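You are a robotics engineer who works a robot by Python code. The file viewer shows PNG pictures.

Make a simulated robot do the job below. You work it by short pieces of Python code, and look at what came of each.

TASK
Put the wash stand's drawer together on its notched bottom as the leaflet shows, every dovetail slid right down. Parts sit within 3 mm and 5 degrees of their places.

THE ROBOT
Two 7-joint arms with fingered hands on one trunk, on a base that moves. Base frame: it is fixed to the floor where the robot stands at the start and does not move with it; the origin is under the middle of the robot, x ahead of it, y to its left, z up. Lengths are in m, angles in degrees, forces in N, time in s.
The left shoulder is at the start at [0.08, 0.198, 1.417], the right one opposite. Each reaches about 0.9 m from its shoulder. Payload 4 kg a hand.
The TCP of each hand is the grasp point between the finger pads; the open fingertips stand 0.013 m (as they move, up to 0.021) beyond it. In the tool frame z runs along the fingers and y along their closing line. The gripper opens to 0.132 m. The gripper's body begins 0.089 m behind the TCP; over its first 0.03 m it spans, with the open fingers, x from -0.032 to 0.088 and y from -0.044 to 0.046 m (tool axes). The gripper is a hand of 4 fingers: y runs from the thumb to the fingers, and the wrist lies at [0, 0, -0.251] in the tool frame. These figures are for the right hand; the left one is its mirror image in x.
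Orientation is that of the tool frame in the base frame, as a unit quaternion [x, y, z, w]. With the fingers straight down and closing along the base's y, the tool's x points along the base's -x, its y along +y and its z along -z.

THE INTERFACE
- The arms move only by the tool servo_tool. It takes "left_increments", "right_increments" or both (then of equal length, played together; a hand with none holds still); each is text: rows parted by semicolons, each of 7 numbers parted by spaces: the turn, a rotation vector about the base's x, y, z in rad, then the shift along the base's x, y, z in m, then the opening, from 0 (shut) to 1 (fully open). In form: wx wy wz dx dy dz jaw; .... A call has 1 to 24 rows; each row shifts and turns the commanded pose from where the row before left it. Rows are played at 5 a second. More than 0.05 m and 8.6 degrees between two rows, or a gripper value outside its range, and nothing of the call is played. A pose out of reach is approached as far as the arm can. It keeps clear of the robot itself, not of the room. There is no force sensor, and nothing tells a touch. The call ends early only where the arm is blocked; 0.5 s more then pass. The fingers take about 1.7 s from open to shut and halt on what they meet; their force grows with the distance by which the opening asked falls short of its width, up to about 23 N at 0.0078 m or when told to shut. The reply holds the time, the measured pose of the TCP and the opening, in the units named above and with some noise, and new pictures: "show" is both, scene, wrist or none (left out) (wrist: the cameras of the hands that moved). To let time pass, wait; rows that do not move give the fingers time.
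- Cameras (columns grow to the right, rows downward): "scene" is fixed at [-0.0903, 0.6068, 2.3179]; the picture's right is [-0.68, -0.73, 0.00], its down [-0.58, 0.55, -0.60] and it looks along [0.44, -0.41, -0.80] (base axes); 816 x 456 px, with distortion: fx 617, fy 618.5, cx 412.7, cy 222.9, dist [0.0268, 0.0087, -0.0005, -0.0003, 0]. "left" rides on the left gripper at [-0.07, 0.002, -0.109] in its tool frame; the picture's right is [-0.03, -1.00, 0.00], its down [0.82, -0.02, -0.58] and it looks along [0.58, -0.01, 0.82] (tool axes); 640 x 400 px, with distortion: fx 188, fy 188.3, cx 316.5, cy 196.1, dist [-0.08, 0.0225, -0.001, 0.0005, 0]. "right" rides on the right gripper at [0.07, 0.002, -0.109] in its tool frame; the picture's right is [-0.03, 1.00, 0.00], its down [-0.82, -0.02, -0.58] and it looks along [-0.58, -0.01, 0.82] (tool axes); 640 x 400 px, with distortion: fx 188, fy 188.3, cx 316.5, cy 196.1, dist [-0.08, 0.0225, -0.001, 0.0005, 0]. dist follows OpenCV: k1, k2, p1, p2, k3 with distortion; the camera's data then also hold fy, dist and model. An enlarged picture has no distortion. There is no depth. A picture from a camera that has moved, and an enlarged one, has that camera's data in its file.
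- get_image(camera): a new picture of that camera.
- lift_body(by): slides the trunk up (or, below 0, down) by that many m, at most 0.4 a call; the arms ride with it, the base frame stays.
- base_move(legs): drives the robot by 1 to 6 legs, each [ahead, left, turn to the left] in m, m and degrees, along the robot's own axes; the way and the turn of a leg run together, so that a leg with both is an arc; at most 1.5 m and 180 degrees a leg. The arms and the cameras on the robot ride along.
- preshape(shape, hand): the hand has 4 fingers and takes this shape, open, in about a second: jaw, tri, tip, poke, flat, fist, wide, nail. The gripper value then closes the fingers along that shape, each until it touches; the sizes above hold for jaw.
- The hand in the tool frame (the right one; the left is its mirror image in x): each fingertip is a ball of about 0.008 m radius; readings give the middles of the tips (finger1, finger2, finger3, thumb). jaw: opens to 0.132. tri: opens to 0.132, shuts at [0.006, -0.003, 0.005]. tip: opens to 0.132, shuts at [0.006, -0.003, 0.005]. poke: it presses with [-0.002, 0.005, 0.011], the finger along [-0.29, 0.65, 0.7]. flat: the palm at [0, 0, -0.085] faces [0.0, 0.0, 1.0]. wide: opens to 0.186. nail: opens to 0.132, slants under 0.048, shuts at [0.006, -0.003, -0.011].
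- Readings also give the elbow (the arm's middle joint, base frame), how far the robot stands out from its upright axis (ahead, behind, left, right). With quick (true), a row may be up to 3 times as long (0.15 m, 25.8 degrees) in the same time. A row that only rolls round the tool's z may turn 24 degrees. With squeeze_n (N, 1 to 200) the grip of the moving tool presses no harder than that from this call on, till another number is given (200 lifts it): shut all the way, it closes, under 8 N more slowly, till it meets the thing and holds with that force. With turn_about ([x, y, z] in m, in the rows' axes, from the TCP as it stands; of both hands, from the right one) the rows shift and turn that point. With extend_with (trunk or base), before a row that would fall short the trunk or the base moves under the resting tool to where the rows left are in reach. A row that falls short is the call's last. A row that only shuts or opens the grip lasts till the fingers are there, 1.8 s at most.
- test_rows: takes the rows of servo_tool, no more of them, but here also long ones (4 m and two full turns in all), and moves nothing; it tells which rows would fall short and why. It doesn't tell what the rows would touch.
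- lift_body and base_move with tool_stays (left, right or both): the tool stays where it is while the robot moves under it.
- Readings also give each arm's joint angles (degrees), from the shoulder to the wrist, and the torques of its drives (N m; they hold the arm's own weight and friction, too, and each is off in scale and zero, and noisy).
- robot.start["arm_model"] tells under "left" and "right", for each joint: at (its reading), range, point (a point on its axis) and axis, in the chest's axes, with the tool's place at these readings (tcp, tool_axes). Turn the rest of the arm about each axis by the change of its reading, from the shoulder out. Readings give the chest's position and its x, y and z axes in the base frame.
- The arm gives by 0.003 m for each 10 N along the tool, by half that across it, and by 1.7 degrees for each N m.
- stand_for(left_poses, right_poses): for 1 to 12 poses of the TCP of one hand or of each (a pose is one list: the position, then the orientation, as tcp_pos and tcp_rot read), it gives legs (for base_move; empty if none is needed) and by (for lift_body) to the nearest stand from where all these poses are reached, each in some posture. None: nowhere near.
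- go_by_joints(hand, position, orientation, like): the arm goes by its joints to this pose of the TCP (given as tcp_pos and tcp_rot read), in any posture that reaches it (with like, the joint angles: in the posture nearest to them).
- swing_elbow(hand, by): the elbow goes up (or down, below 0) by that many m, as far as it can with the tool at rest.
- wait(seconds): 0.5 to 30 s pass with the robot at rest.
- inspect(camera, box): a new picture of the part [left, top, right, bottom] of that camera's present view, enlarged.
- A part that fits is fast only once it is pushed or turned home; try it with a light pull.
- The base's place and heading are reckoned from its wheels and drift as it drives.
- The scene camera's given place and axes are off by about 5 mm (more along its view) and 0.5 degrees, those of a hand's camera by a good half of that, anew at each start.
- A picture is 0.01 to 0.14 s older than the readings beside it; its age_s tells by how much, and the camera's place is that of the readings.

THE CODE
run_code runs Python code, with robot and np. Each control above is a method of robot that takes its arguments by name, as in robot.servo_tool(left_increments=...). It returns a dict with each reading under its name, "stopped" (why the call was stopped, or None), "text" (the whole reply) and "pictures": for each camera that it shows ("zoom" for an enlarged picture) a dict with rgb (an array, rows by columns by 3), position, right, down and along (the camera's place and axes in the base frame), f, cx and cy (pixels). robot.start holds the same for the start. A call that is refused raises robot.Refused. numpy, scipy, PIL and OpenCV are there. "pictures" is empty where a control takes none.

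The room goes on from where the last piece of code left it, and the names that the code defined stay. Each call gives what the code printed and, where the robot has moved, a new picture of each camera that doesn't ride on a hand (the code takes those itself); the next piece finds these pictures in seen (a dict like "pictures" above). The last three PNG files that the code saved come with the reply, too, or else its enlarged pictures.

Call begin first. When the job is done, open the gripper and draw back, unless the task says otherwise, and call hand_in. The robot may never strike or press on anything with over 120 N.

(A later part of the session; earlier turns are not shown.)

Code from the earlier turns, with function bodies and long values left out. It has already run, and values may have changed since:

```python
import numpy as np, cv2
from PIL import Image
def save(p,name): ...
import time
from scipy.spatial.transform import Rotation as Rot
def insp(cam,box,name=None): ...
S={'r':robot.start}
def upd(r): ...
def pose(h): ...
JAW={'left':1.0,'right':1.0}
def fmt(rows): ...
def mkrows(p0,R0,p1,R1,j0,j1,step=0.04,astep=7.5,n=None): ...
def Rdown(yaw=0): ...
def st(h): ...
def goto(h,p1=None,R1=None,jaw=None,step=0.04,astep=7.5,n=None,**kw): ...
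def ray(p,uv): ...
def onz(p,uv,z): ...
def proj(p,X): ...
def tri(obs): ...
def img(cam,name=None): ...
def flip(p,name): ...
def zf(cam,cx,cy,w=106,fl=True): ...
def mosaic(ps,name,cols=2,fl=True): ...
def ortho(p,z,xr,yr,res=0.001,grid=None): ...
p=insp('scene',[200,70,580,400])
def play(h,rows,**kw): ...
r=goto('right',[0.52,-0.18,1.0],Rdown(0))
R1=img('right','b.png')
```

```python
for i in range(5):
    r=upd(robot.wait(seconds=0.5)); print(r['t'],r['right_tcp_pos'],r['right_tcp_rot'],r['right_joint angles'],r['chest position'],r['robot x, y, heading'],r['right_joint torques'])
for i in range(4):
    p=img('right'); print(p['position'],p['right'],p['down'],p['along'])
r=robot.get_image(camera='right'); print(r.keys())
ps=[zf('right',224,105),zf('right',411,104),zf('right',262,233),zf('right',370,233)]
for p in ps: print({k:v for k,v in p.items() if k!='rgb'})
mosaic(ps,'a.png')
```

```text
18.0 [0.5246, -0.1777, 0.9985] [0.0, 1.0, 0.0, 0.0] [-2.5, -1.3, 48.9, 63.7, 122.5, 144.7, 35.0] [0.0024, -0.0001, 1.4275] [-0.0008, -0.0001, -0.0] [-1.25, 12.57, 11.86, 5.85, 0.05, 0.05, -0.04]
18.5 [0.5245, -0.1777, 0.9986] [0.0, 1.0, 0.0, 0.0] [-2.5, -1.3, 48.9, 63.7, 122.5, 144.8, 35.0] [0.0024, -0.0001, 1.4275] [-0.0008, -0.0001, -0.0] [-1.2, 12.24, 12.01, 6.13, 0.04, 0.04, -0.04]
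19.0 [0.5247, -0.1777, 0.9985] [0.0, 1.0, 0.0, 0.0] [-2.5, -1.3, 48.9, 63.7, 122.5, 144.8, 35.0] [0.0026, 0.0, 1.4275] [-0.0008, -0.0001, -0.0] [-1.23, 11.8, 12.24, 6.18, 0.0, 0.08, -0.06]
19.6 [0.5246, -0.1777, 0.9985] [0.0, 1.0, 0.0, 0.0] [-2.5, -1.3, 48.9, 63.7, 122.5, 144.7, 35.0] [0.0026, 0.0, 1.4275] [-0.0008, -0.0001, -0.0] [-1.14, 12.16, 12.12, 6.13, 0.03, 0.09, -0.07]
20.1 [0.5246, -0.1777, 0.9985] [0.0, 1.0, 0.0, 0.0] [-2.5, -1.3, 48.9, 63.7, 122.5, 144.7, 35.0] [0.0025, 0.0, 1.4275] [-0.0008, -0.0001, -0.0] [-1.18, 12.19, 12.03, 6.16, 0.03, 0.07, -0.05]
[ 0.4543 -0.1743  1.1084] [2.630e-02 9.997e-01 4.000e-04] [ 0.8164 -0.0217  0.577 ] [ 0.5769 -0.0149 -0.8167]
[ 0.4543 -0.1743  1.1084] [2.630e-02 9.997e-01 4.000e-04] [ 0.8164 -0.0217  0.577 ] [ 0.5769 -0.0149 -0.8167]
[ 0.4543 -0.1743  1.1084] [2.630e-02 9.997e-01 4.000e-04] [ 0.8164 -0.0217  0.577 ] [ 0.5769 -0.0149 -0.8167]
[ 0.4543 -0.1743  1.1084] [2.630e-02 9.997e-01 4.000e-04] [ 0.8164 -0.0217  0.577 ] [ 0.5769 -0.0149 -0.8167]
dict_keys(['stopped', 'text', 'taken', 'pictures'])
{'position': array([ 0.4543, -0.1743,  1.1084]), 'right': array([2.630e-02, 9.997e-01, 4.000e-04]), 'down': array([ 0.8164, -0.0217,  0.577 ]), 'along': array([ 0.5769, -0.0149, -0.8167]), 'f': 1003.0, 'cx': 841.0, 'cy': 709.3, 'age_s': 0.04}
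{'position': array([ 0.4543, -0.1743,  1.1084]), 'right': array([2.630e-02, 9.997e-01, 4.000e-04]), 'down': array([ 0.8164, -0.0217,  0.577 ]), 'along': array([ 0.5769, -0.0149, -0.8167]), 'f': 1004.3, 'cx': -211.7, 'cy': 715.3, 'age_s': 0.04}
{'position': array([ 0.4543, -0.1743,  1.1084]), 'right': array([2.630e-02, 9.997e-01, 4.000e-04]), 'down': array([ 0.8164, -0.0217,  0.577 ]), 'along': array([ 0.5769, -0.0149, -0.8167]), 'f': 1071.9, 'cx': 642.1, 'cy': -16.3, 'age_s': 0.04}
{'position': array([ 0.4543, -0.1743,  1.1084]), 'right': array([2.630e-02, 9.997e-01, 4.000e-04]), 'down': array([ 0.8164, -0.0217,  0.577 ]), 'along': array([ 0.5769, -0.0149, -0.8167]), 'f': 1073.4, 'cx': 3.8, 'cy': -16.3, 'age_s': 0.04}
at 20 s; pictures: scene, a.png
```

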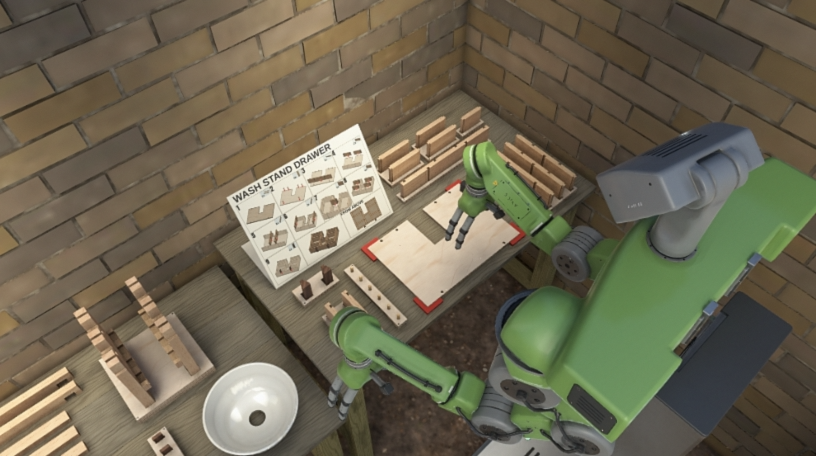

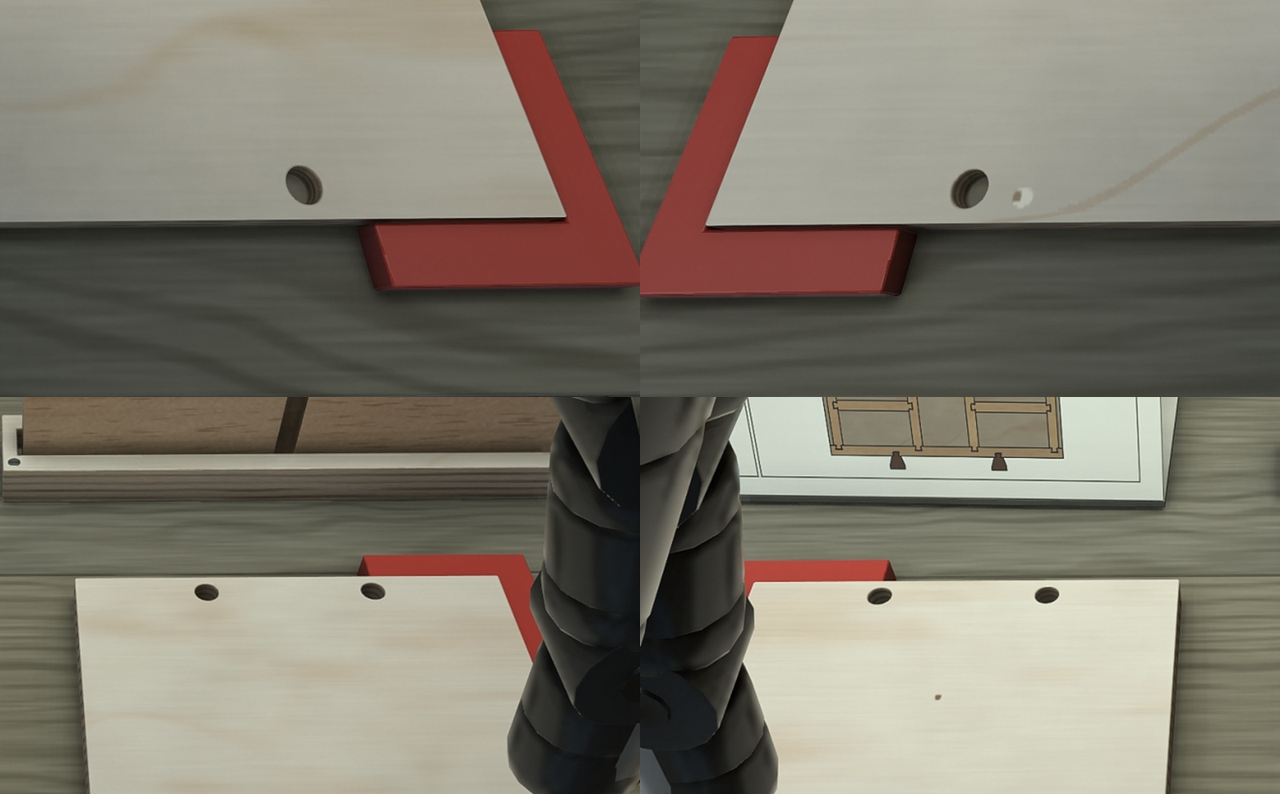

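```python
def rd(h='right',t=0.5):
    r=upd(robot.wait(seconds=t)); return pose(h)
def inc(h,d=(0,0,0),w=(0,0,0),n=1,jaw=None,**kw):
    j=JAW[h] if jaw is None else jaw
    return play(h,[list(np.radians(w)/n)+list(np.array(d,float)/n)+[j] for i in range(n)],**kw)
p0,_=rd()
for d in [(0.001,0,0),(0.001,0,0),(0,0.001,0),(0,0.0003,0),(0,0,-0.001),(0.04,0,0),(0,0.04,0),(0,0,-0.04),(-0.042,-0.0413,0.041)]:
    r=inc('right',d); a=pose('right')[0]; t=r['t']; b,_=rd()
    print(d,t,np.round((a-p0)*1000,1),np.round((b-p0)*1000,1),r['right_tcp_rot'],r['chest position'])
```

```text
(0.001, 0, 0) 21.3 [-1.8 -1.3  0.1] [-1.8 -1.3  0.1] [0.0, 1.0, 0.0, 0.0] [0.0025, -0.0001, 1.4275]
(0.001, 0, 0) 22.6 [-1.5 -0.5 -0.1] [-1.5 -0.5  0. ] [0.0, 1.0, 0.0, 0.0] [0.0026, -0.0001, 1.4275]
(0, 0.001, 0) 23.6 [-2.  -1.3  0.8] [-2.  -1.3  0.7] [0.0, 1.0, 0.0, 0.0] [0.0026, -0.0001, 1.4275]
(0, 0.0003, 0) 24.6 [-2.1 -0.6  1.8] [-2.2 -0.6  1.5] [0.0, 1.0, 0.0, 0.0] [0.0025, 0.0, 1.4276]
(0, 0, -0.001) 25.8 [-2.9 -0.5  0.6] [-2.8 -0.6  0.7] [0.0, 1.0, 0.0, 0.0] [0.0025, 0.0, 1.4275]
(0.04, 0, 0) 27.6 [36.2 -2.3 -0.4] [37.  -1.5  0.5] [0.0, 1.0, 0.0, 0.0] [0.004, 0.0001, 1.4216]
(0, 0.04, 0) 29.4 [36.3 38.8 -0.8] [36.2 38.5 -0.9] [0.0, 1.0, 0.0, 0.0] [0.0027, 0.0005, 1.422]
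(0, 0, -0.04) 30.6 [ 35.2  38.2 -39.7] [ 34.9  38.1 -39.5] [0.0, 1.0, 0.0, -0.002] [0.003, 0.0009, 1.422]
Traceback (most recent call last):
  File "code12", line 9, in <module>
    r=inc('right',d); a=pose('right')[0]; t=r['t']; b,_=rd()
  File "code12", line 6, in inc
    return play(h,[list(np.radians(w)/n)+list(np.array(d,float)/n)+[j] for i in range(n)],**kw)
  File "code10", line 6, in play
    r=upd(robot.servo_tool(**{h+'_increments':fmt(rows[i:i+24])},**kw))
          ~~~~~~~~~~~~~~~~^^^^^^^^^^^^^^^^^^^^^^^^^^^^^^^^^^^^^^^^^^^^
Refused: row 1 steps farther than a row can; nothing moved
at 31 s; pictures: scene
```

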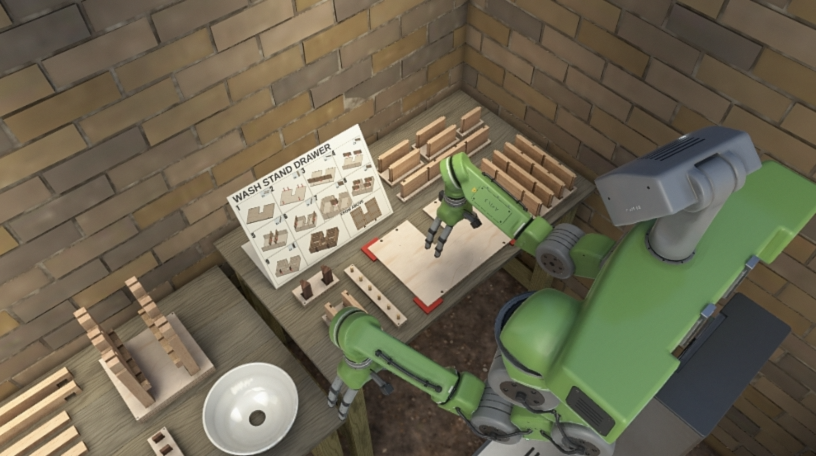

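```python
tgt=np.array([0.562,-0.1387,0.959])
def ez():
    p,R=pose('right'); return np.round((p-tgt)*1000,1),S['r']['right_tcp_rot'],S['r']['t'],S['r']['right_joint angles'],S['r']['chest position']
print(ez())
for i in range(5):
    inc('right',(0,0,0)); print('1',ez())
for i in range(3):
    inc('right',(0,0,0),n=6); print('6',ez())
for i in range(6):
    inc('right',(0.0005,0,0)); tgt+=[0.0005,0,0]; print('x',ez())
for i in range(6):
    inc('right',(0,0.0005,0)); tgt+=[0,0.0005,0]; print('y',ez())
inc('right',(0,0,0.02),n=10); tgt+=[0,0,0.02]; print('z',ez())
for i in range(5):
    inc('right',(0,0,-0.004),n=2); tgt+=[0,0,-0.004]; print('-z',ez())
```

```text
(array([-2.5, -0.9,  0. ]), [0.0, 1.0, 0.0, -0.001], 31.1, [-6.8, 11.5, 33.7, 60.3, 130.7, 133.5, 47.5], [0.0025, 0.0003, 1.4218])
1 (array([-2.4, -0.9, -0.1]), [0.0, 1.0, 0.0, -0.001], 31.3, [-6.8, 11.5, 33.7, 60.3, 130.7, 133.5, 47.5], [0.0027, 0.0003, 1.4218])
1 (array([-2.6, -0.9,  0.1]), [0.0, 1.0, 0.0, -0.001], 31.6, [-6.8, 11.5, 33.7, 60.3, 130.7, 133.5, 47.5], [0.0024, 0.0003, 1.4218])
1 (array([-2.5, -0.9, -0.1]), [0.0, 1.0, 0.0, -0.001], 31.9, [-6.8, 11.5, 33.7, 60.3, 130.7, 133.5, 47.5], [0.0026, 0.0003, 1.4218])
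1 (array([-2.5, -0.9,  0. ]), [0.0, 1.0, 0.0, -0.001], 32.2, [-6.8, 11.5, 33.7, 60.3, 130.7, 133.5, 47.5], [0.0025, 0.0003, 1.4218])
1 (array([-2.5, -0.9,  0. ]), [0.0, 1.0, 0.0, -0.001], 32.5, [-6.8, 11.5, 33.7, 60.3, 130.7, 133.5, 47.5], [0.0025, 0.0003, 1.4218])
6 (array([-2.5, -0.9,  0. ]), [0.0, 1.0, 0.0, -0.001], 33.8, [-6.8, 11.5, 33.7, 60.3, 130.7, 133.5, 47.5], [0.0025, 0.0003, 1.4218])
6 (array([-2.5, -0.9,  0. ]), [0.0, 1.0, 0.0, -0.001], 35.1, [-6.8, 11.5, 33.7, 60.3, 130.7, 133.5, 47.5], [0.0025, 0.0003, 1.4218])
6 (array([-2.5, -0.9,  0. ]), [0.0, 1.0, 0.0, -0.001], 36.4, [-6.8, 11.5, 33.7, 60.3, 130.7, 133.5, 47.5], [0.0025, 0.0003, 1.4218])
x (array([-3. , -0.9,  0. ]), [0.0, 1.0, 0.0, -0.001], 36.7, [-6.8, 11.5, 33.7, 60.3, 130.7, 133.5, 47.5], [0.0025, 0.0003, 1.4218])
x (array([-2.9,  0.6,  0. ]), [0.0, 1.0, 0.0, -0.001], 37.1, [-6.9, 11.6, 33.7, 60.2, 130.7, 133.6, 47.6], [0.0025, 0.0003, 1.4218])
x (array([-0.1,  0.9,  0.3]), [0.0, 1.0, 0.0, -0.001], 37.7, [-6.8, 12.0, 33.4, 59.9, 130.7, 133.4, 47.6], [0.0026, 0.0003, 1.4218])
x (array([-0.8,  0.7,  0.6]), [0.0, 1.0, 0.0, -0.001], 38.0, [-6.8, 12.0, 33.5, 60.0, 130.7, 133.5, 47.5], [0.0025, 0.0003, 1.4218])
x (array([-2. , -0.8,  0.5]), [0.0, 1.0, 0.0, -0.001], 38.6, [-6.8, 12.3, 33.2, 59.8, 130.9, 133.2, 47.7], [0.0026, 0.0004, 1.4218])
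x (array([-2.6, -0.9,  0.6]), [0.0, 1.0, 0.0, -0.001], 38.9, [-6.8, 12.2, 33.3, 59.8, 130.9, 133.2, 47.7], [0.0025, 0.0003, 1.4218])
y (array([-1.1, -1.5, -0.7]), [0.0, 1.0, 0.0, -0.001], 39.3, [-6.9, 12.4, 33.2, 59.7, 130.9, 133.2, 47.8], [0.0026, 0.0003, 1.4218])
y (array([-0.7, -2.3, -0.4]), [0.0, 1.0, 0.0, -0.001], 39.7, [-6.9, 12.5, 33.2, 59.6, 130.9, 133.2, 47.7], [0.0025, 0.0003, 1.4218])
y (array([-1.7, -1.7, -0.3]), [0.0, 1.0, 0.0, -0.001], 40.2, [-6.9, 12.4, 33.3, 59.7, 130.8, 133.3, 47.7], [0.0025, 0.0003, 1.4218])
y (array([-0.5, -1.5,  0.5]), [0.0, 1.0, 0.0, -0.001], 40.9, [-7.1, 12.4, 33.2, 59.7, 130.9, 133.2, 47.9], [0.0025, 0.0003, 1.4218])
y (array([-0.6, -1.8,  0.5]), [0.0, 1.0, 0.0, -0.001], 41.2, [-7.1, 12.4, 33.2, 59.7, 130.9, 133.2, 47.9], [0.0025, 0.0003, 1.4218])
y (array([-2.6, -0.8,  0.7]), [0.0, 1.0, 0.0, -0.001], 41.6, [-7.2, 12.6, 33.1, 59.6, 130.9, 133.2, 48.1], [0.0025, 0.0003, 1.4218])
z (array([-1.7, -0.5, -0.9]), [0.0, 1.0, 0.0, -0.001], 44.2, [-7.2, 11.7, 36.5, 59.5, 127.7, 137.8, 44.9], [0.0025, 0.0003, 1.4218])
-z (array([-2. , -1.8,  0.8]), [0.0, 1.0, 0.0, -0.001], 45.0, [-7.1, 11.8, 36.0, 59.6, 128.2, 137.1, 45.3], [0.0026, 0.0003, 1.4218])
-z (array([-1.1, -0.6,  0.3]), [0.0, 1.0, 0.0, -0.001], 45.8, [-7.2, 12.0, 35.3, 59.7, 128.8, 136.3, 45.9], [0.0026, 0.0003, 1.4218])
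-z (array([-1.1, -1.5,  0.7]), [0.0, 1.0, 0.0, -0.001], 46.5, [-7.2, 12.1, 34.7, 59.8, 129.3, 135.5, 46.5], [0.0026, 0.0003, 1.4218])
-z (array([-1.9,  0.4,  0.2]), [0.0, 1.0, 0.0, -0.001], 47.4, [-7.3, 12.1, 33.9, 60.0, 130.1, 134.4, 47.3], [0.0025, 0.0003, 1.4218])
-z (array([-1.8,  0.5,  0.9]), [0.0, 1.0, 0.0, -0.001], 48.1, [-7.4, 12.7, 32.9, 59.7, 130.8, 133.3, 48.1], [0.0026, 0.0003, 1.4218])
at 48 s; pictures: scene
```

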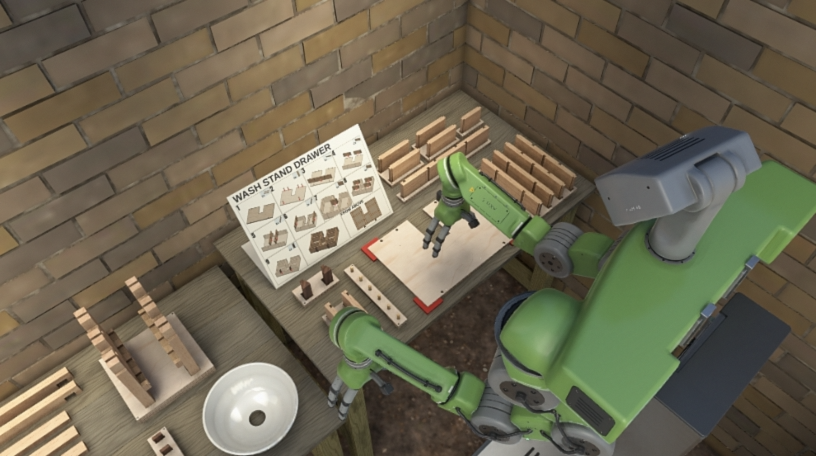

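```python
def zoomat(cam,X,w=106,full=None):
    if full is None: full=img(cam)
    u,v=proj(full,X)[0]
    H,W=full['rgb'].shape[:2]; hh=w*H/W/2
    if not(0<u<W and 0<v<H): return None
    u=min(max(u,w/2),W-w/2); v=min(max(v,hh),H-hh)
    return insp(cam,[round(u-w/2),round(v-hh),round(u+w/2),round(v+hh)])
def holefit(p,X,rad=0.0045,win=0.012,res=0.0001,dbg=None):
    im=ortho(p,X[2],(X[0]-win,X[0]+win),(X[1]-win,X[1]+win),res)
    g=cv2.GaussianBlur(im.astype(np.float32).mean(2),(0,0),1.0)
    bg=np.percentile(g,70); m=(g<bg*0.68).astype(np.uint8)
    cs,_=cv2.findContours(m,cv2.RETR_EXTERNAL,cv2.CHAIN_APPROX_NONE)
    best=None
    for c in cs:
        if len(c)<60: continue
        c=cv2.convexHull(c) if False else c
        P=c[:,0,:].astype(float); w=np.ones(len(P),bool)
        for it in range(5):
            A=np.c_[2*P[w],np.ones(w.sum())]; s=np.linalg.lstsq(A,(P[w]**2).sum(1),rcond=None)[0]
            rr=np.sqrt(s[2]+s[0]**2+s[1]**2); e=np.linalg.norm(P-s[:2],axis=1)-rr
            w=np.abs(e)<max(1.5,1.5*e[w].std())
        sc_=abs(rr*res-rad)+e[w].std()*res*3+(1-w.mean())*0.002
        if best is None or sc_<best[0]: best=(sc_,s[:2],rr,e[w].std(),w.mean())
    if dbg is not None: dbg.append(im)
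    if best is None or best[0]>0.0022: return None
    _,c,rr,sd,fr=best
    if dbg is not None: cv2.circle(im,(int(c[0]*16),int(c[1]*16)),int(rr*16),(255,0,0),1,cv2.LINE_AA,4)
    Xc=np.array([X[0]+win-c[1]*res,X[1]+win-c[0]*res,X[2]])
    return Xc,rr*res,sd*res
ZB=0.83
H0=[onz(R1,uv,ZB) for uv in [(411,104),(224,105),(385,233),(357,233),(281,233),(253,233)]]
print(np.round(H0,4))
f=img('right','a.png'); dbg=[]
for X in H0:
    p=zoomat('right',X,full=f)
    if p is None: continue
    print(holefit(p,X,dbg=dbg))
mosaic(dbg,'b.png',cols=3)
```

```text
[[ 0.4991 -0.046   0.83  ]
 [ 0.4935 -0.3044  0.83  ]
 [ 0.7505 -0.0371  0.83  ]
 [ 0.7481 -0.0973  0.83  ]
 [ 0.7439 -0.2579  0.83  ]
 [ 0.7431 -0.3181  0.83  ]]
(array([ 0.49564507, -0.04679782,  0.83      ]), np.float64(0.004423019548776792), np.float64(2.966952738256935e-05))
(array([ 0.49074981, -0.30477726,  0.83      ]), np.float64(0.004365641620543143), np.float64(5.893306211907803e-05))
(array([ 0.74848519, -0.03754923,  0.83      ]), np.float64(0.004415419980552018), np.float64(4.097397283646623e-05))
(array([ 0.74735183, -0.09937314,  0.83      ]), np.float64(0.00441326147114407), np.float64(5.6005955622289854e-05))
(array([ 0.7443307 , -0.26184787,  0.83      ]), np.float64(0.004421515559408051), np.float64(4.8799656140893854e-05))
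(array([ 0.73739673, -0.31524622,  0.83      ]), np.float64(0.00408493679586971), np.float64(0.00015826136937940768))
at 48 s; pictures: a.png, b.png
```

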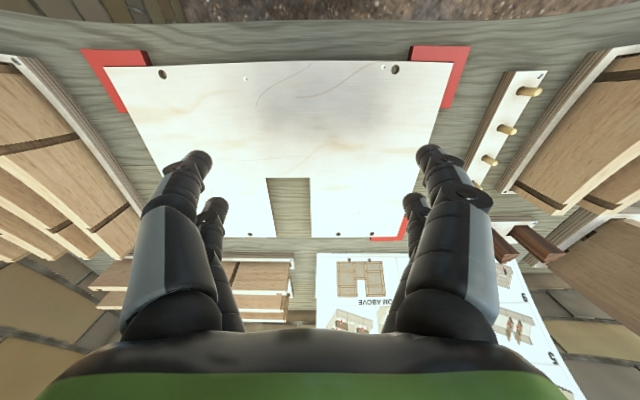

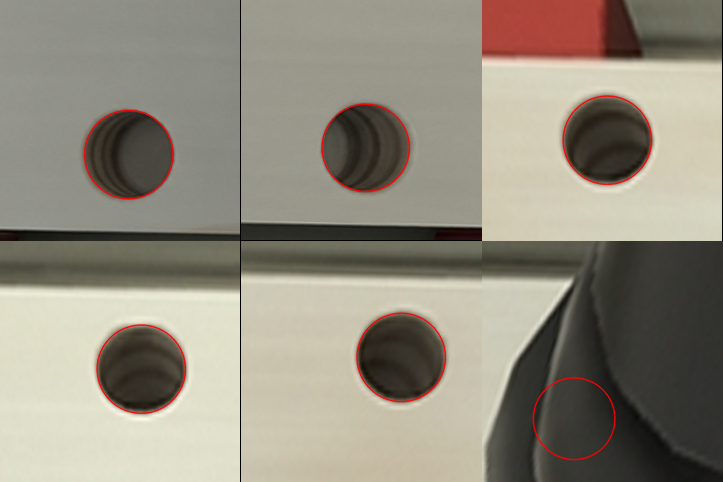

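```python
f0=img('right')
def fixedcam(p,f0):
    q=dict(p)
    for k in ['position','right','down','along']: q[k]=f0[k]
    return q
Hs=[holefit(zoomat('right',X,full=f0),X)[0] for X in H0[:5]]
def meas():
    out=[]
    for X in [Hs[0],Hs[1],Hs[3]]:
        p=zoomat('right',X,full=f0); out.append(-(holefit(fixedcam(p,f0),X)[0]-X)[:2]*1000)
    return np.round(np.array(out).ravel(),2), np.round((p['position']-f0['position'])*1000,1)
cum=np.zeros(3)
for d in [(0.0005,0,0)]*4+[(0,0.0005,0)]*4+[(-0.001,-0.001,0)]*2:
    inc('right',d); cum+=d; a=meas(); rd(); b=meas(); print(cum*1000,a[0],b)
```

```text
[0.5 0.  0. ] [ 0.58 -0.39  0.49  0.15  0.12 -0.29] (array([ 0.62, -0.32,  0.49, -0.  ,  0.4 , -0.31]), array([ 0.3, -0.4, -0.3]))
[1. 0. 0.] [ 1.19 -1.09  1.09 -0.25  0.39 -0.94] (array([ 1.28, -1.07,  1.17, -0.11,  0.44, -0.93]), array([ 2.6, -0.9, -0.6]))
[1.5 0.  0. ] [ 1.6  -1.24  1.51 -0.51  1.02 -1.1 ] (array([ 1.7 , -1.35,  1.58, -0.71,  1.16, -1.26]), array([ 3. , -1.3, -0.3]))
[2. 0. 0.] [ 2.83 -0.39  2.71 -1.14  3.6  -0.59] (array([ 2.74, -0.49,  2.61, -1.22,  3.53, -0.69]), array([4. , 0. , 0.9]))
[2.  0.5 0. ] [ 2.83 -0.49  2.67 -1.23  3.61 -0.71] (array([ 2.8 , -0.49,  2.65, -1.23,  3.61, -0.7 ]), array([4.1, 0. , 1. ]))
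[2. 1. 0.] [ 2.51 -0.48  2.36 -0.42  2.51 -0.53] (array([ 2.48, -0.42,  2.35, -0.35,  2.48, -0.46]), array([ 4.2, -0.1, -0.4]))
[2.  1.5 0. ] [ 2.15  0.01  2.   -0.17  2.39 -0.11] (array([ 2.12,  0.01,  2.  , -0.19,  2.38, -0.06]), array([ 3.9,  0.3, -0.1]))
[2. 2. 0.] [ 1.84  0.48  1.68 -0.02  2.4   0.29] (array([1.5 , 0.6 , 1.39, 0.88, 1.32, 0.63]), array([ 2.1,  1.3, -0.1]))
[1. 1. 0.] [0.43 0.48 0.35 0.48 0.57 0.46] (array([0.49, 0.3 , 0.35, 0.29, 0.58, 0.24]), array([ 2.9,  0.2, -0.5]))
[0. 0. 0.] [-0.75 -0.49 -0.98 -0.97 -0.12 -0.75] (array([-0.73, -0.48, -0.87, -0.99, -0.16, -0.65]), array([-0.3, -0.9, -0.1]))
at 58 s; pictures: scene, 196_zoom.png, 197_zoom.png, 198_zoom.png
```

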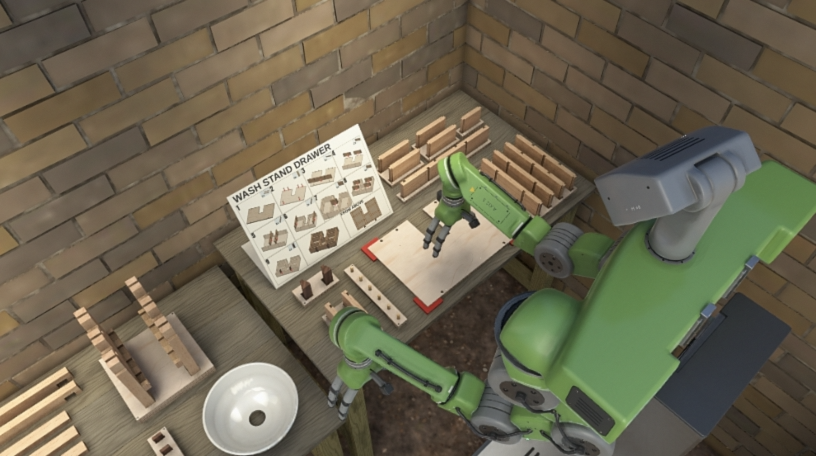

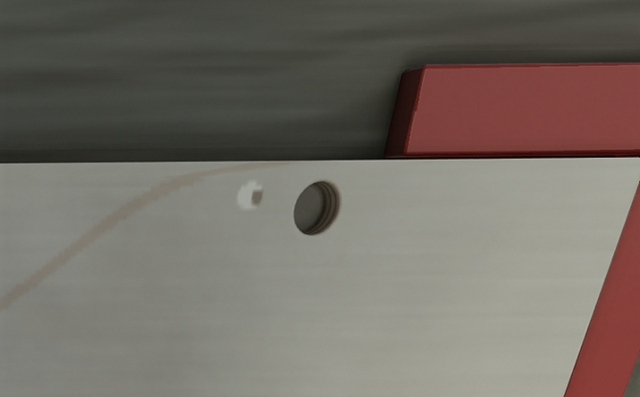

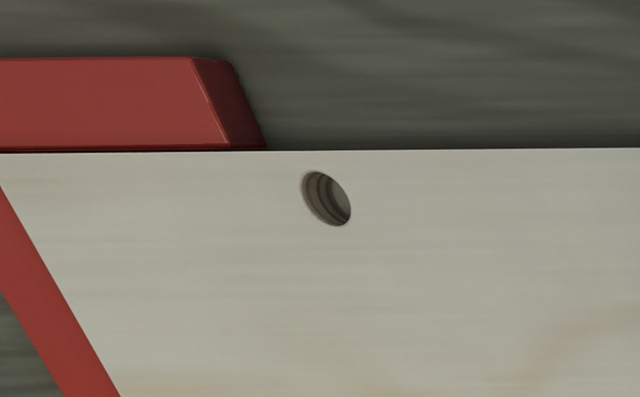

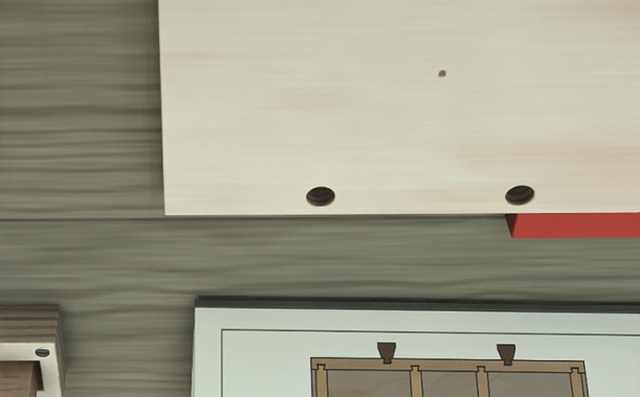

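```python
def P7(p,yaw): return list(map(float,p))+list(map(float,Rdown(yaw).as_quat()))
sets={
'dowel':[P7((0.72,0.09,0.86),0),P7((0.52,0.09,0.86),0),P7((0.495,-0.047,0.85),0),P7((0.49,-0.305,0.85),0),P7((0.743,-0.32,0.85),0),P7((0.743,-0.32,0.95),0)],
'front':[P7((0.825,-0.385,0.87),90),P7((0.825,-0.385,1.0),90),P7((0.493,-0.178,0.87),90),P7((0.493,-0.178,1.0),90)],
'back':[P7((0.58,0.22,0.87),0),P7((0.58,0.22,1.0),0),P7((0.745,-0.29,0.87),90),P7((0.745,-0.29,1.0),90)],
'side':[P7((0.62,-0.62,0.87),0),P7((0.62,-0.62,1.0),0),P7((0.62,0.0,0.87),0),P7((0.62,0,1.0),0)],
'div':[P7((0.95,-0.44,0.87),90),P7((0.95,-0.44,1.0),90),P7((0.90,-0.58,1.0),90),P7((0.56,-0.28,0.87),90),P7((0.56,-0.08,1.0),90)],
'handle':[P7((0.75,0.23,0.87),0),P7((0.75,0.23,1.0),0),P7((0.475,-0.26,0.87),0),P7((0.475,-0.10,1.0),0)]}
for k,v in sets.items():
    t=time.time(); r=robot.stand_for(right_poses=v); print(k,r['text'],time.time()-t)
r=robot.stand_for(right_poses=sets['front']+sets['back']+sets['side']); print(r['text'])
save(img('right'),'a.png')
```

```text
dowel legs: [[0.225, 0.075, 0.0]]
by: -0.1 0.3296957015991211
front legs: [[0.375, -0.075, 0.0]]
by: 0.0 0.32874155044555664
back legs: [[0.225, 0.075, 0.0]]
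by: -0.1 0.3221890926361084
side legs: [[0.225, -0.075, 0.0]]
by: -0.1 0.2130603790283203
div legs: [[0.45, -0.15, 0.0]]
by: 0.0 0.2925255298614502
handle legs: [[0.15, 0.225, 0.0], [0.0, 0.0, 30.0]]
by: 0.0 0.4226198196411133
legs: [[0.3, -0.15, 0.0], [0.0, 0.0, 30.0]]
by: 0.0
at 58 s; pictures: scene, a.png
```

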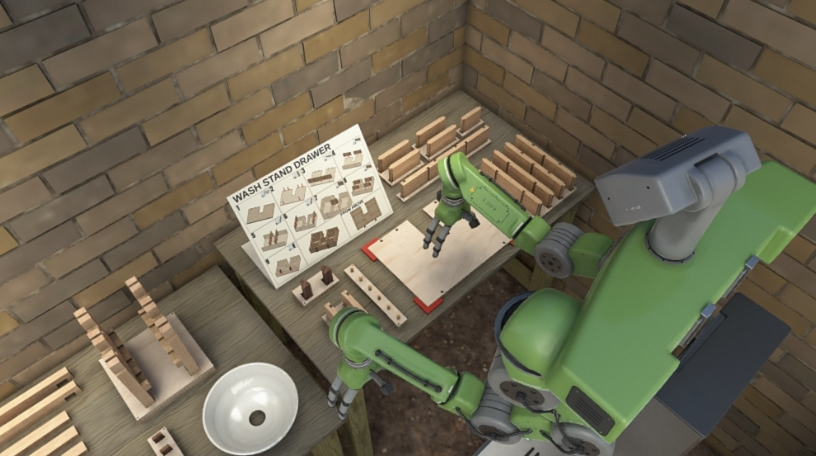

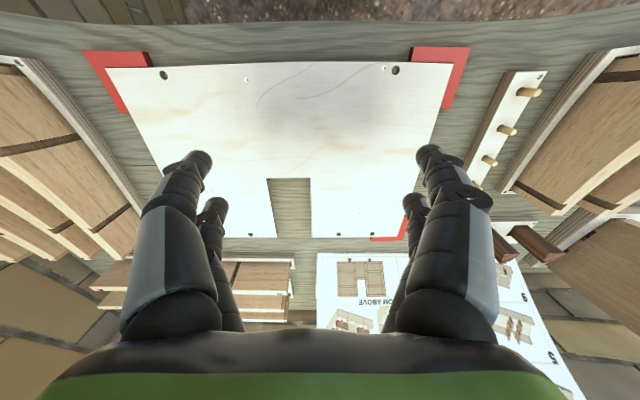

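```python
p,R=pose('left')
rows=mkrows(p,R,[0.22,0.60,1.10],Rdown(220),1,1)
print(robot.test_rows(left_increments=fmt(rows))['text'])
r=play('left',rows); print(r['text'])
img('left','a.png')
print(onz(robot.start['pictures']['scene'],[(480,450),(527,420),(590,450)],0.3))
```

```text
left hand would fall short: row 3, 4, 5, 6, 7 (row 3: the arm would meet the robot's body; short by 0.019 m and 2.0 degrees; another posture of the arm reaches the last pose; with extend_with the robot looks for a place from which the rows are in reach)
left fingertips at the last pose, as now bent (base frame): [[0.254, 0.529, 1.094], [0.282, 0.552, 1.094], [0.187, 0.666, 1.094], [0.159, 0.642, 1.094]]
STOPPED stopped in row 3 (left hand): the arm was blocked (arm near the robot's body); the commanded pose is now the measured one ["left hand out of reach, approached as far as the arm can: row 3 (row 3: the arm would meet the robot's body; short by 0.027 m and 3.0 degrees)", "stopped in row 3 (left hand): the arm was blocked (arm near the robot's body); the commanded pose is now the measured one"]
t: 58.5
left_tcp_pos: [0.3509, 0.355, 1.0429]
left_tcp_rot: [0.999, 0.036, -0.003, 0.0]
left_width: 0.1315
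left_shape: jaw
left_fingertips: [[-0.0178, 0.0737, 0.0052], [0.0177, 0.0744, 0.0051], [0.0178, -0.0744, 0.0051], [-0.0181, -0.0744, 0.0053]]
left_joint angles: [30.5, -42.5, 83.0, 76.4, 109.5, 159.8, -6.9]
left_joint torques: [0.82, 5.35, 13.92, 7.93, 0.14, -0.04, 0.1]
left_elbow: [0.0992, 0.2103, 1.188]
left hand out of reach, approached as far as the arm can: row 3 (row 3: the arm would meet the robot's body; short by 0.027 m and 3.0 degrees)
right_tcp_pos: [0.5634, -0.1359, 0.9601]
right_tcp_rot: [0.0, 1.0, 0.0, -0.001]
right_width: 0.1318
right_shape: jaw
right_fingertips: [[0.0177, 0.0742, 0.0054], [-0.0183, 0.0739, 0.005], [-0.0181, -0.0733, 0.0054], [0.0179, -0.0741, 0.0049]]
right_joint angles: [-7.3, 12.3, 33.8, 59.9, 130.0, 134.5, 47.3]
right_joint torques: [-1.19, 13.9, 12.21, 6.34, 0.03, 0.17, -0.08]
right_elbow: [0.2602, -0.1742, 1.1638]
left joints allow a turn about the tool's z of: [0.0, -180.0]
trunk travel left (down, up): [-0.829, 0.011]
robot x, y, heading: [-0.0008, -0.0001, -0.0]
stands out: [0.624, 0.275, 0.44, 0.275]
chest position: [0.0024, 0.0005, 1.4169]
chest axes: [[1.0, 0.0, -0.0022], [0.0, 1.0, -0.0001], [0.0022, 0.0001, 1.0]]
stopped in row 3 (left hand): the arm was blocked (arm near the robot's body); the commanded pose is now the measured one
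[[ 0.20930839  0.03360231  0.3       ]
 [ 0.17008399 -0.1499726   0.3       ]
 [-0.02884361 -0.22400111  0.3       ]]
at 58 s; pictures: scene, a.png
```

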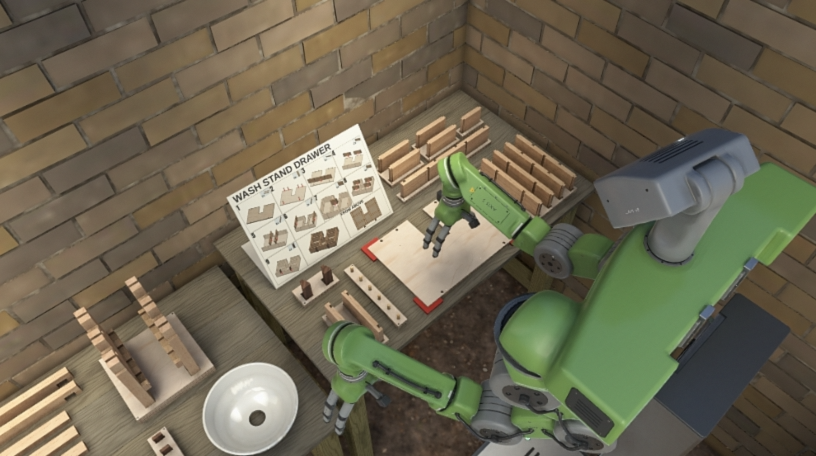

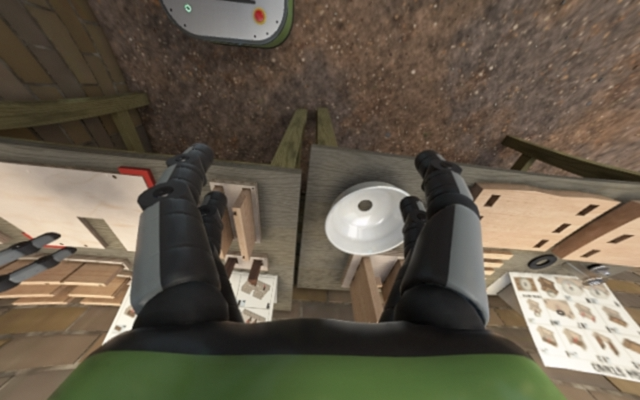

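```python
class Short(Exception): pass
def test(h,rows):
    if len(rows)>24:
        # merge for the test
        k=int(np.ceil(len(rows)/24)); rr=[]
        for i in range(0,len(rows),k):
            ch=np.array(rows[i:i+k]); R=Rot.identity()
            for c in ch: R=Rot.from_rotvec(c[:3])*R
            rr.append(list(R.as_rotvec())+list(ch[:,3:6].sum(0))+[ch[-1,6]])
        rows=rr
    t=robot.test_rows(**{h+'_increments':fmt(rows)})['text']
    return ('would fall short' not in t), t
def path(h,wps,step=0.04,astep=7.5,jaw=None,check=True,**kw):
    p,R=pose(h); rows=[]; j=JAW[h]
    for w in wps:
        p1=np.array(w[0],float); R1=w[1] if len(w)>1 and w[1] is not None else R
        j1=j if jaw is None else jaw
        rows+=mkrows(p,R,p1,R1,j,j1,step,astep); p,R,j=p1,R1,j1
    if check:
        ok,t=test(h,rows)
        if not ok: raise Short(t.split('\n')[0])
    r=play(h,rows,**kw)
    if r['stopped'] or r['bad']: raise Short(str(r['stopped'])+str(r['bad']))
    return r
def goto(h,p1=None,R1=None,**kw):
    p0,R0=pose(h)
    return path(h,[(p0 if p1 is None else p1,R1)],**kw)
wps=[((0.46,0.42,1.06),Rdown(190))]+[((0.08+0.44*np.cos(np.radians(a)),0.2+0.44*np.sin(np.radians(a)),1.08),Rdown(170+a)) for a in (45,60,75,90)]
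r=path('left',wps); print(r['text'])
img('left','a.png')
```

```text
t: 63.1
left_tcp_pos: [0.0783, 0.6377, 1.0839]
left_tcp_rot: [0.767, 0.642, 0.003, -0.001]
left_width: 0.1315
left_shape: jaw
left_fingertips: [[-0.0178, 0.0737, 0.0052], [0.0177, 0.0744, 0.0051], [0.0178, -0.0744, 0.0051], [-0.0181, -0.0744, 0.0053]]
left_joint angles: [90.6, -8.5, 79.3, 43.9, 116.8, 152.0, 16.0]
left_joint torques: [-0.13, 12.73, 15.99, 8.26, 0.0, -0.04, 0.17]
left_elbow: [0.0794, 0.3433, 1.2399]
right_tcp_pos: [0.562, -0.134, 0.9594]
right_tcp_rot: [0.0, 1.0, 0.0, -0.001]
right_width: 0.1318
right_shape: jaw
right_fingertips: [[0.0177, 0.0742, 0.0054], [-0.0183, 0.0739, 0.005], [-0.0181, -0.0733, 0.0054], [0.0179, -0.0741, 0.0049]]
right_joint angles: [-7.2, 14.1, 28.7, 62.6, 130.9, 133.3, 48.1]
right_joint torques: [-1.04, 14.85, 11.65, 5.89, 0.06, 0.0, -0.04]
right_elbow: [0.2625, -0.1745, 1.1663]
left joints allow a turn about the tool's z of: [190.0, -160.0]
trunk travel left (down, up): [-0.829, 0.011]
robot x, y, heading: [-0.0008, -0.0001, -0.0]
stands out: [0.623, 0.275, 0.696, 0.275]
chest position: [0.002, 0.002, 1.427]
chest axes: [[1.0, 0.0, -0.0013], [0.0, 1.0, -0.0014], [0.0013, 0.0014, 1.0]]
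at 63 s; pictures: scene, a.png
```

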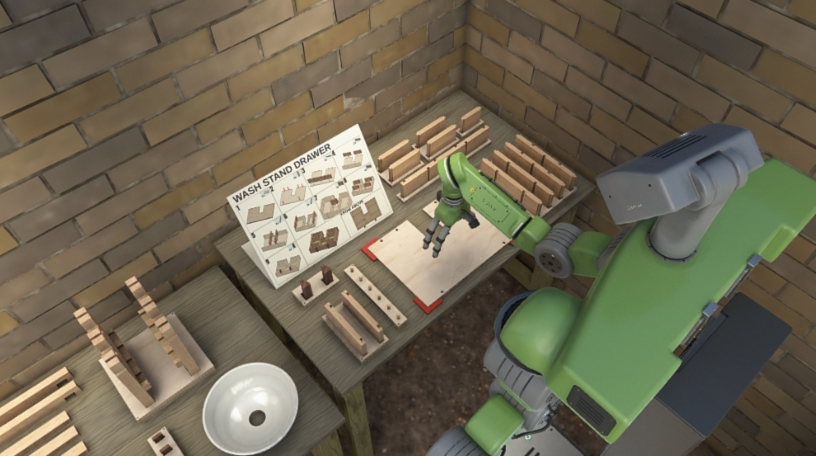

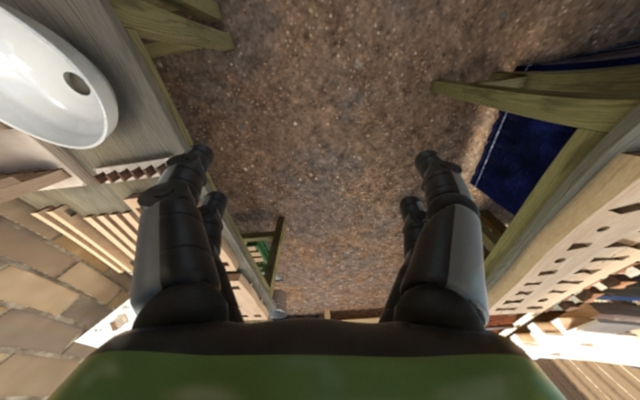

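```python
goto('right',(0.60,-0.16,0.98),Rdown(0))
r=upd(robot.base_move(legs=[[0.2,0.04,0]],tool_stays='right')); print(r['text'])
f=img('right','a.png'); dbg=[]
for X in Hs:
    p=zoomat('right',X,full=f)
    if p is None: continue
    print(X,holefit(p,X,dbg=dbg))
```

```text
t: 69.0
left_tcp_pos: [0.2836, 0.6786, 1.0836]
left_tcp_rot: [0.767, 0.641, 0.003, 0.0]
left_width: 0.1315
left_shape: jaw
left_fingertips: [[-0.0178, 0.0737, 0.0052], [0.0177, 0.0744, 0.0051], [0.0178, -0.0744, 0.0051], [-0.0181, -0.0744, 0.0053]]
left_joint angles: [90.5, -8.3, 80.5, 42.8, 116.0, 152.9, 15.2]
left_joint torques: [-0.12, 13.37, 15.95, 8.6, 0.07, 0.0, 0.2]
left_elbow: [0.285, 0.3849, 1.2396]
right_tcp_pos: [0.6023, -0.1623, 0.9816]
right_tcp_rot: [0.002, 1.0, 0.0, 0.0]
right_width: 0.1318
right_shape: jaw
right_fingertips: [[0.0177, 0.0742, 0.0054], [-0.0183, 0.0739, 0.005], [-0.0181, -0.0733, 0.0054], [0.0179, -0.0741, 0.0049]]
right_joint angles: [0.6, -27.1, 52.7, 89.4, 114.9, 153.9, 24.3]
right_joint torques: [-1.25, 6.5, 10.41, 5.89, 0.01, 0.07, -0.05]
right_elbow: [0.3126, -0.157, 1.1385]
trunk travel left (down, up): [-0.831, 0.009]
robot x, y, heading: [0.2048, 0.043, -0.2]
stands out: [0.459, 0.275, 0.696, 0.283]
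chest position: [0.2041, 0.0409, 1.4226]
chest axes: [[1.0, -0.0039, -0.0003], [0.0039, 1.0, -0.0011], [0.0003, 0.0011, 1.0]]
[ 0.49564742 -0.04679871  0.83      ] (array([ 0.49870876, -0.04729802,  0.83      ]), np.float64(0.004401384101598835), np.float64(3.0396962951389287e-05))
[ 0.49075182 -0.3047774   0.83      ] (array([ 0.49347935, -0.30407223,  0.83      ]), np.float64(0.004361807104938125), np.float64(4.6753548609707675e-05))
[ 0.74848546 -0.03754849  0.83      ] (array([ 0.75005514, -0.03850737,  0.83      ]), np.float64(0.004381175661118447), np.float64(4.866916671498561e-05))
[ 0.74735236 -0.09937679  0.83      ] (array([ 0.74877624, -0.09999262,  0.83      ]), np.float64(0.004390322079639689), np.float64(5.3277366555197225e-05))
[ 0.74433049 -0.26184545  0.83      ] (array([ 0.74600727, -0.2614365 ,  0.83      ]), np.float64(0.0043988196913223475), np.float64(5.2588956959325386e-05))
at 69 s; pictures: scene, a.png
```

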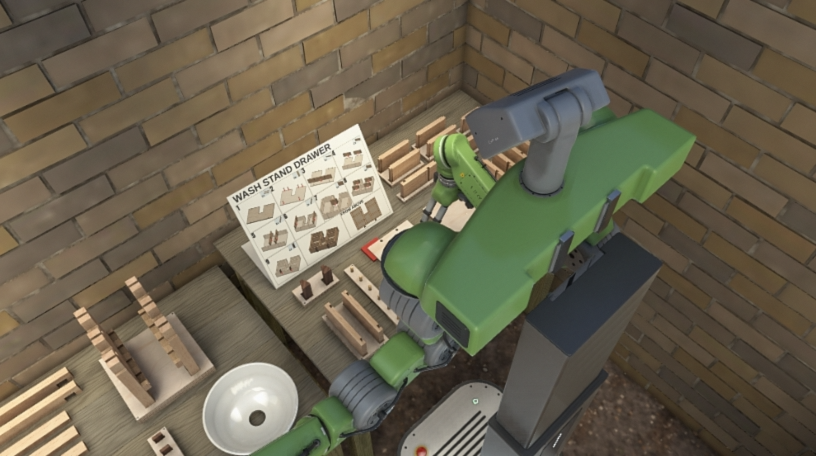

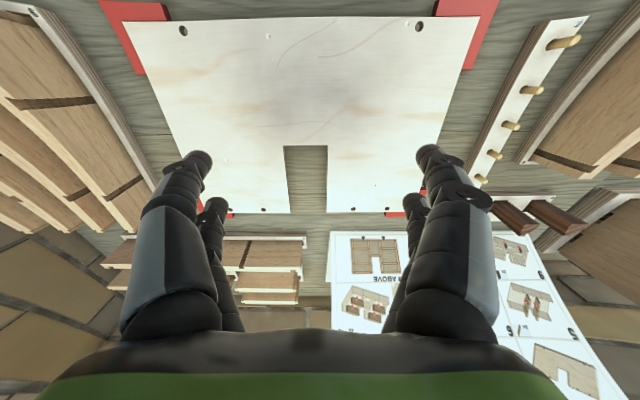

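```python
HG=[np.array(x) for x in [(0.4987,-0.0473,ZB),(0.4935,-0.3041,ZB),(0.750,-0.0385,ZB),(0.7488,-0.1000,ZB),(0.746,-0.2614,ZB),(0.7448,-0.3229,ZB)]]
def camR(p): 
    M=np.c_[p['right'],p['down'],p['along']]; U,_,Vt=np.linalg.svd(M); return U@Vt
VIEWS=[]
def collect():
    rd(t=0.5); f=img('right'); obs={}
    for k,X in enumerate(HG):
        c=camR(f).T@(X-f['position'])
        if c[2]<0.03: continue
        p=zoomat('right',X,full=f)
        if p is None: continue
        h=holefit(p,X)
        if h is None or h[2]>0.0001 or abs(h[1]-0.0044)>0.0003: continue
        c=camR(p).T@(h[0]-p['position']); obs[k]=c/np.linalg.norm(c)
    VIEWS.append(dict(pos=f['position'].copy(),R=camR(f),obs=obs,tcp=pose('right'),q=S['r']['right_joint angles']))
    return list(obs)
t=time.time()
for pos,yaw,tilt in [((0.60,-0.16,0.98),0,0),((0.58,-0.18,0.93),0,0),((0.60,-0.08,0.95),-20,0),((0.60,-0.26,0.95),20,0),((0.62,-0.22,0.96),55,0),((0.62,-0.23,0.97),90,0),((0.66,-0.20,0.93),90,0),((0.68,-0.18,0.98),130,0),((0.68,-0.18,0.98),60,0),((0.62,-0.12,0.98),-50,0),((0.62,-0.12,0.97),-90,0),((0.66,-0.15,0.93),-90,0),((0.62,-0.18,1.0),0,-20),((0.66,-0.18,0.96),0,15),((0.60,-0.18,1.02),0,0)]:
    try: goto('right',pos,Rot.from_euler('y',tilt,degrees=True)*Rdown(yaw))
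    except Short as e: print('short',pos,yaw,e); continue
    print(pos,yaw,collect(),S['r']['right_joint angles'],round(time.time()-t))
save(img('right'),'a.png')
```

```text
(0.6, -0.16, 0.98) 0 [0, 1, 2, 3, 4] [0.2, -27.2, 52.0, 90.0, 115.3, 153.5, 25.1] 5
(0.58, -0.18, 0.93) 0 [0, 1, 3, 4, 5] [4.4, -26.2, 38.6, 96.5, 126.0, 140.0, 31.2] 10
(0.6, -0.08, 0.95) -20 [0, 1, 2, 3, 4, 5] [-14.3, -18.7, 36.4, 95.8, 118.8, 149.4, 62.8] 16
(0.6, -0.26, 0.95) 20 [0, 1, 2, 3, 4, 5] [18.3, -23.8, 48.1, 85.0, 125.5, 140.9, -3.1] 22
(0.62, -0.22, 0.96) 55 [2, 3, 4, 5] [10.5, -24.4, 53.0, 81.2, 125.0, 141.7, -31.0] 27
(0.62, -0.23, 0.97) 90 [0, 1, 2, 3, 4, 5] [11.7, -27.8, 61.2, 75.7, 125.8, 139.9, -65.8] 33
(0.66, -0.2, 0.93) 90 [1, 2, 3, 4] [6.4, -17.3, 51.5, 70.9, 131.6, 132.6, -55.5] 37
(0.68, -0.18, 0.98) 130 [0, 1, 2, 3, 4] [3.2, -18.1, 65.5, 61.1, 126.3, 139.3, -96.9] 44
(0.68, -0.18, 0.98) 60 [0, 2, 3, 4, 5] [2.9, -12.2, 52.6, 72.0, 120.0, 147.3, -32.9] 50
(0.62, -0.12, 0.98) -50 [2, 3, 4, 5] [-6.8, -20.6, 45.7, 89.8, 115.7, 152.6, 82.6] 55
(0.62, -0.12, 0.97) -90 [0, 1, 2, 3, 4, 5] [-6.1, -13.8, 32.3, 96.7, 114.1, 154.8, 120.1] 61
(0.66, -0.15, 0.93) -90 [0, 3, 4, 5] [-1.3, -3.6, 22.6, 91.5, 124.2, 142.7, 125.3] 67
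(0.62, -0.18, 1.0) 0 [2, 3, 4, 5] [5.3, -28.3, 33.9, 116.0, 137.1, 126.9, 40.1] 72
(0.66, -0.18, 0.96) 0 [0, 1, 3, 4] [3.1, -3.7, 50.6, 55.1, 109.0, 159.7, 15.9] 77
(0.6, -0.18, 1.02) 0 [0, 1, 2, 3, 4, 5] [3.8, -38.5, 73.7, 78.5, 117.5, 150.5, 23.5] 83
at 102 s; pictures: scene, a.png
```

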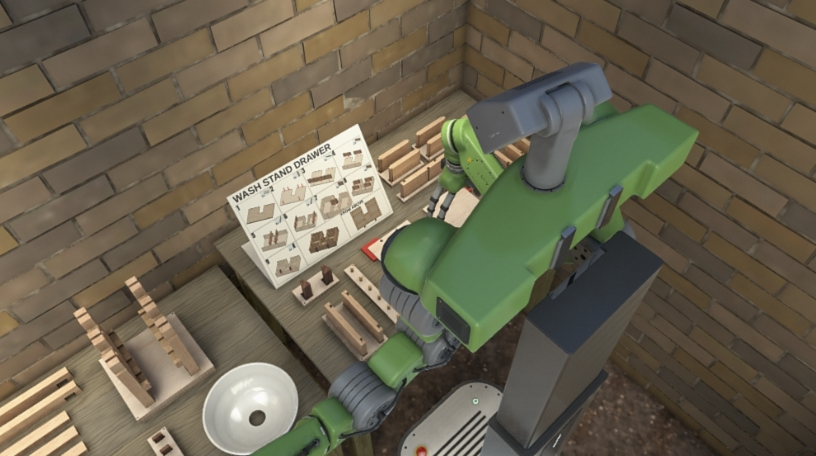

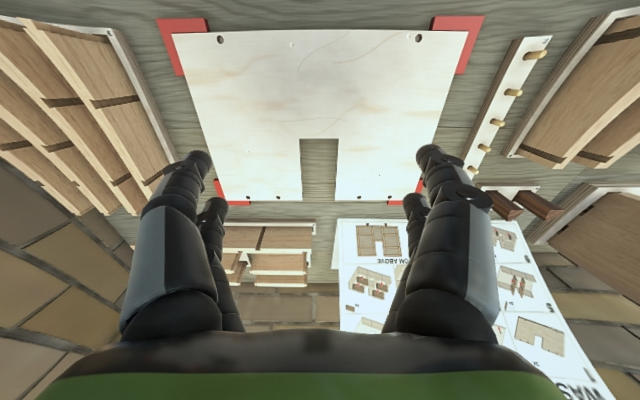

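```python
from scipy.optimize import least_squares
# given mount
Rs=[v['tcp'][1].inv()*Rot.from_matrix(v['R']) for v in VIEWS]
Rtc0=Rot.concatenate(Rs).mean(); ttc0=np.mean([v['tcp'][1].inv().apply(v['pos']-v['tcp'][0]) for v in VIEWS],0)
print('given',ttc0,Rtc0.as_matrix(),np.degrees([np.linalg.norm((r*Rtc0.inv()).as_rotvec()) for r in Rs]).round(3))
def BA(sp=0.0008,sr=0.08,so=0.0003,fs=False):
    n=len(VIEWS)
    def res(x,split=False):
        dR=Rot.from_rotvec(x[:3]).as_matrix(); dt=x[3:6]; H=np.c_[x[6:18].reshape(6,2),np.full(6,x[18])]; f=1+x[19]*fs
        V=x[20:].reshape(n,6); o=[];pr=[]
        for v,d in zip(VIEWS,V):
            Rc=Rot.from_rotvec(d[:3]).as_matrix()@v['R']@dR; pc=v['pos']+v['R']@dt+d[3:]
            for k,c in v['obs'].items():
                e=Rc.T@(H[k]-pc); e=e*[f,f,1]; e/=np.linalg.norm(e); o+=list(np.cross(e,c)/so)
            pr+=list(d[:3]/np.radians(sr))+list(d[3:]/sp)
        if split: return np.array(o)*so,V
        return np.r_[o,pr,x[19]]
    x0=np.zeros(20+6*n); x0[6:18]=np.array(HG)[:,:2].ravel(); x0[18]=ZB
    s=least_squares(res,x0,x_scale=1e-3); o,V=res(s.x,True)
    C=np.linalg.inv(s.jac.T@s.jac); sd=np.sqrt(np.diag(C))
    print('rot',np.degrees(s.x[:3]).round(3),np.degrees(sd[:3]).round(3),'t',(s.x[3:6]*1000).round(2),(sd[3:6]*1000).round(2),'z',s.x[18].round(5),sd[18].round(5),'f',s.x[19],'rms',o.std())
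    print('view dev rot',np.degrees(V[:,:3].std(0)).round(3),'pos',(V[:,3:].std(0)*1000).round(2))
    return s.x,V
x,V=BA(fs=True); x,V=BA(); print(np.c_[np.degrees(V[:,:3]),V[:,3:]*1000].round(2))
HH=x[6:18].reshape(6,2); print(HH.round(5))
for a,b in [(0,1),(2,3),(4,5),(2,5),(3,4)]: d=HH[a]-HH[b]; print(a,b,np.linalg.norm(d).round(5),np.degrees(np.arctan2(-d[0],d[1])).round(3))
print(np.linalg.norm(HH[2:].mean(0)-HH[:2].mean(0)))
save(img('right'),'a.png')
```

```text
given [ 0.06952222  0.00228956 -0.10966201] [[-2.50909542e-02 -8.16446015e-01 -5.76876372e-01]
 [ 9.99685057e-01 -2.07693192e-02 -1.40862487e-02]
 [-4.80667945e-04 -5.77048126e-01  8.16710003e-01]] [0.175 0.198 0.091 0.077 0.184 0.066 0.112 0.209 0.202 0.061 0.096 0.098
 0.171 0.074 0.135]
rot [-0.079 -0.063  0.202] [0.028 0.112 0.157] t [ 2.05 -0.83  4.65] [0.45 1.17 1.87] z 0.83243 0.00204 f -3.395591447698775e-05 rms 6.229707371722378e-05
view dev rot [0.023 0.033 0.041] pos [0.35 0.44 0.45]
rot [-0.079 -0.063  0.201] [0.027 0.112 0.157] t [ 2.05 -0.83  4.64] [0.45 1.17 1.86] z 0.83244 0.00203 f -2.614785928517021e-21 rms 6.226018007681205e-05
view dev rot [0.023 0.033 0.041] pos [0.35 0.44 0.45]
[[-0.01  0.02 -0.06 -0.19  0.06  0.13]
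 [-0.01 -0.07 -0.01  0.59 -0.1   0.63]
 [ 0.02  0.04  0.01 -0.4   0.16 -0.07]
 [ 0.   -0.03 -0.02 -0.14  0.24  0.28]
 [-0.    0.01  0.01 -0.3   0.24  0.19]
 [ 0.06 -0.01  0.02  0.2  -0.35  0.1 ]
 [-0.02  0.01 -0.06  0.12 -0.12 -0.37]
 [-0.01  0.07 -0.    0.42  0.57  0.19]
 [-0.   -0.03 -0.06 -0.13  0.65 -0.61]
 [-0.    0.01 -0.05 -0.37 -0.28  0.33]
 [ 0.04  0.01  0.07  0.3   0.13 -0.44]
 [ 0.03 -0.01  0.04  0.67 -0.63 -0.62]
 [-0.01 -0.01  0.04 -0.24  0.01  0.65]
 [-0.03  0.03  0.   -0.17 -1.05  0.42]
 [ 0.01  0.02  0.07 -0.36  0.46 -0.8 ]]
[[ 0.50126 -0.0461 ]
 [ 0.4957  -0.2969 ]
 [ 0.74744 -0.03787]
 [ 0.74606 -0.09807]
 [ 0.74244 -0.25605]
 [ 0.74107 -0.31623]]
0 1 0.25085 -1.269
2 3 0.06021 -1.305
4 5 0.06019 -1.299
2 5 0.27843 -1.31
3 4 0.15803 -1.315
0.24583751705624282
at 102 s; pictures: a.png
```

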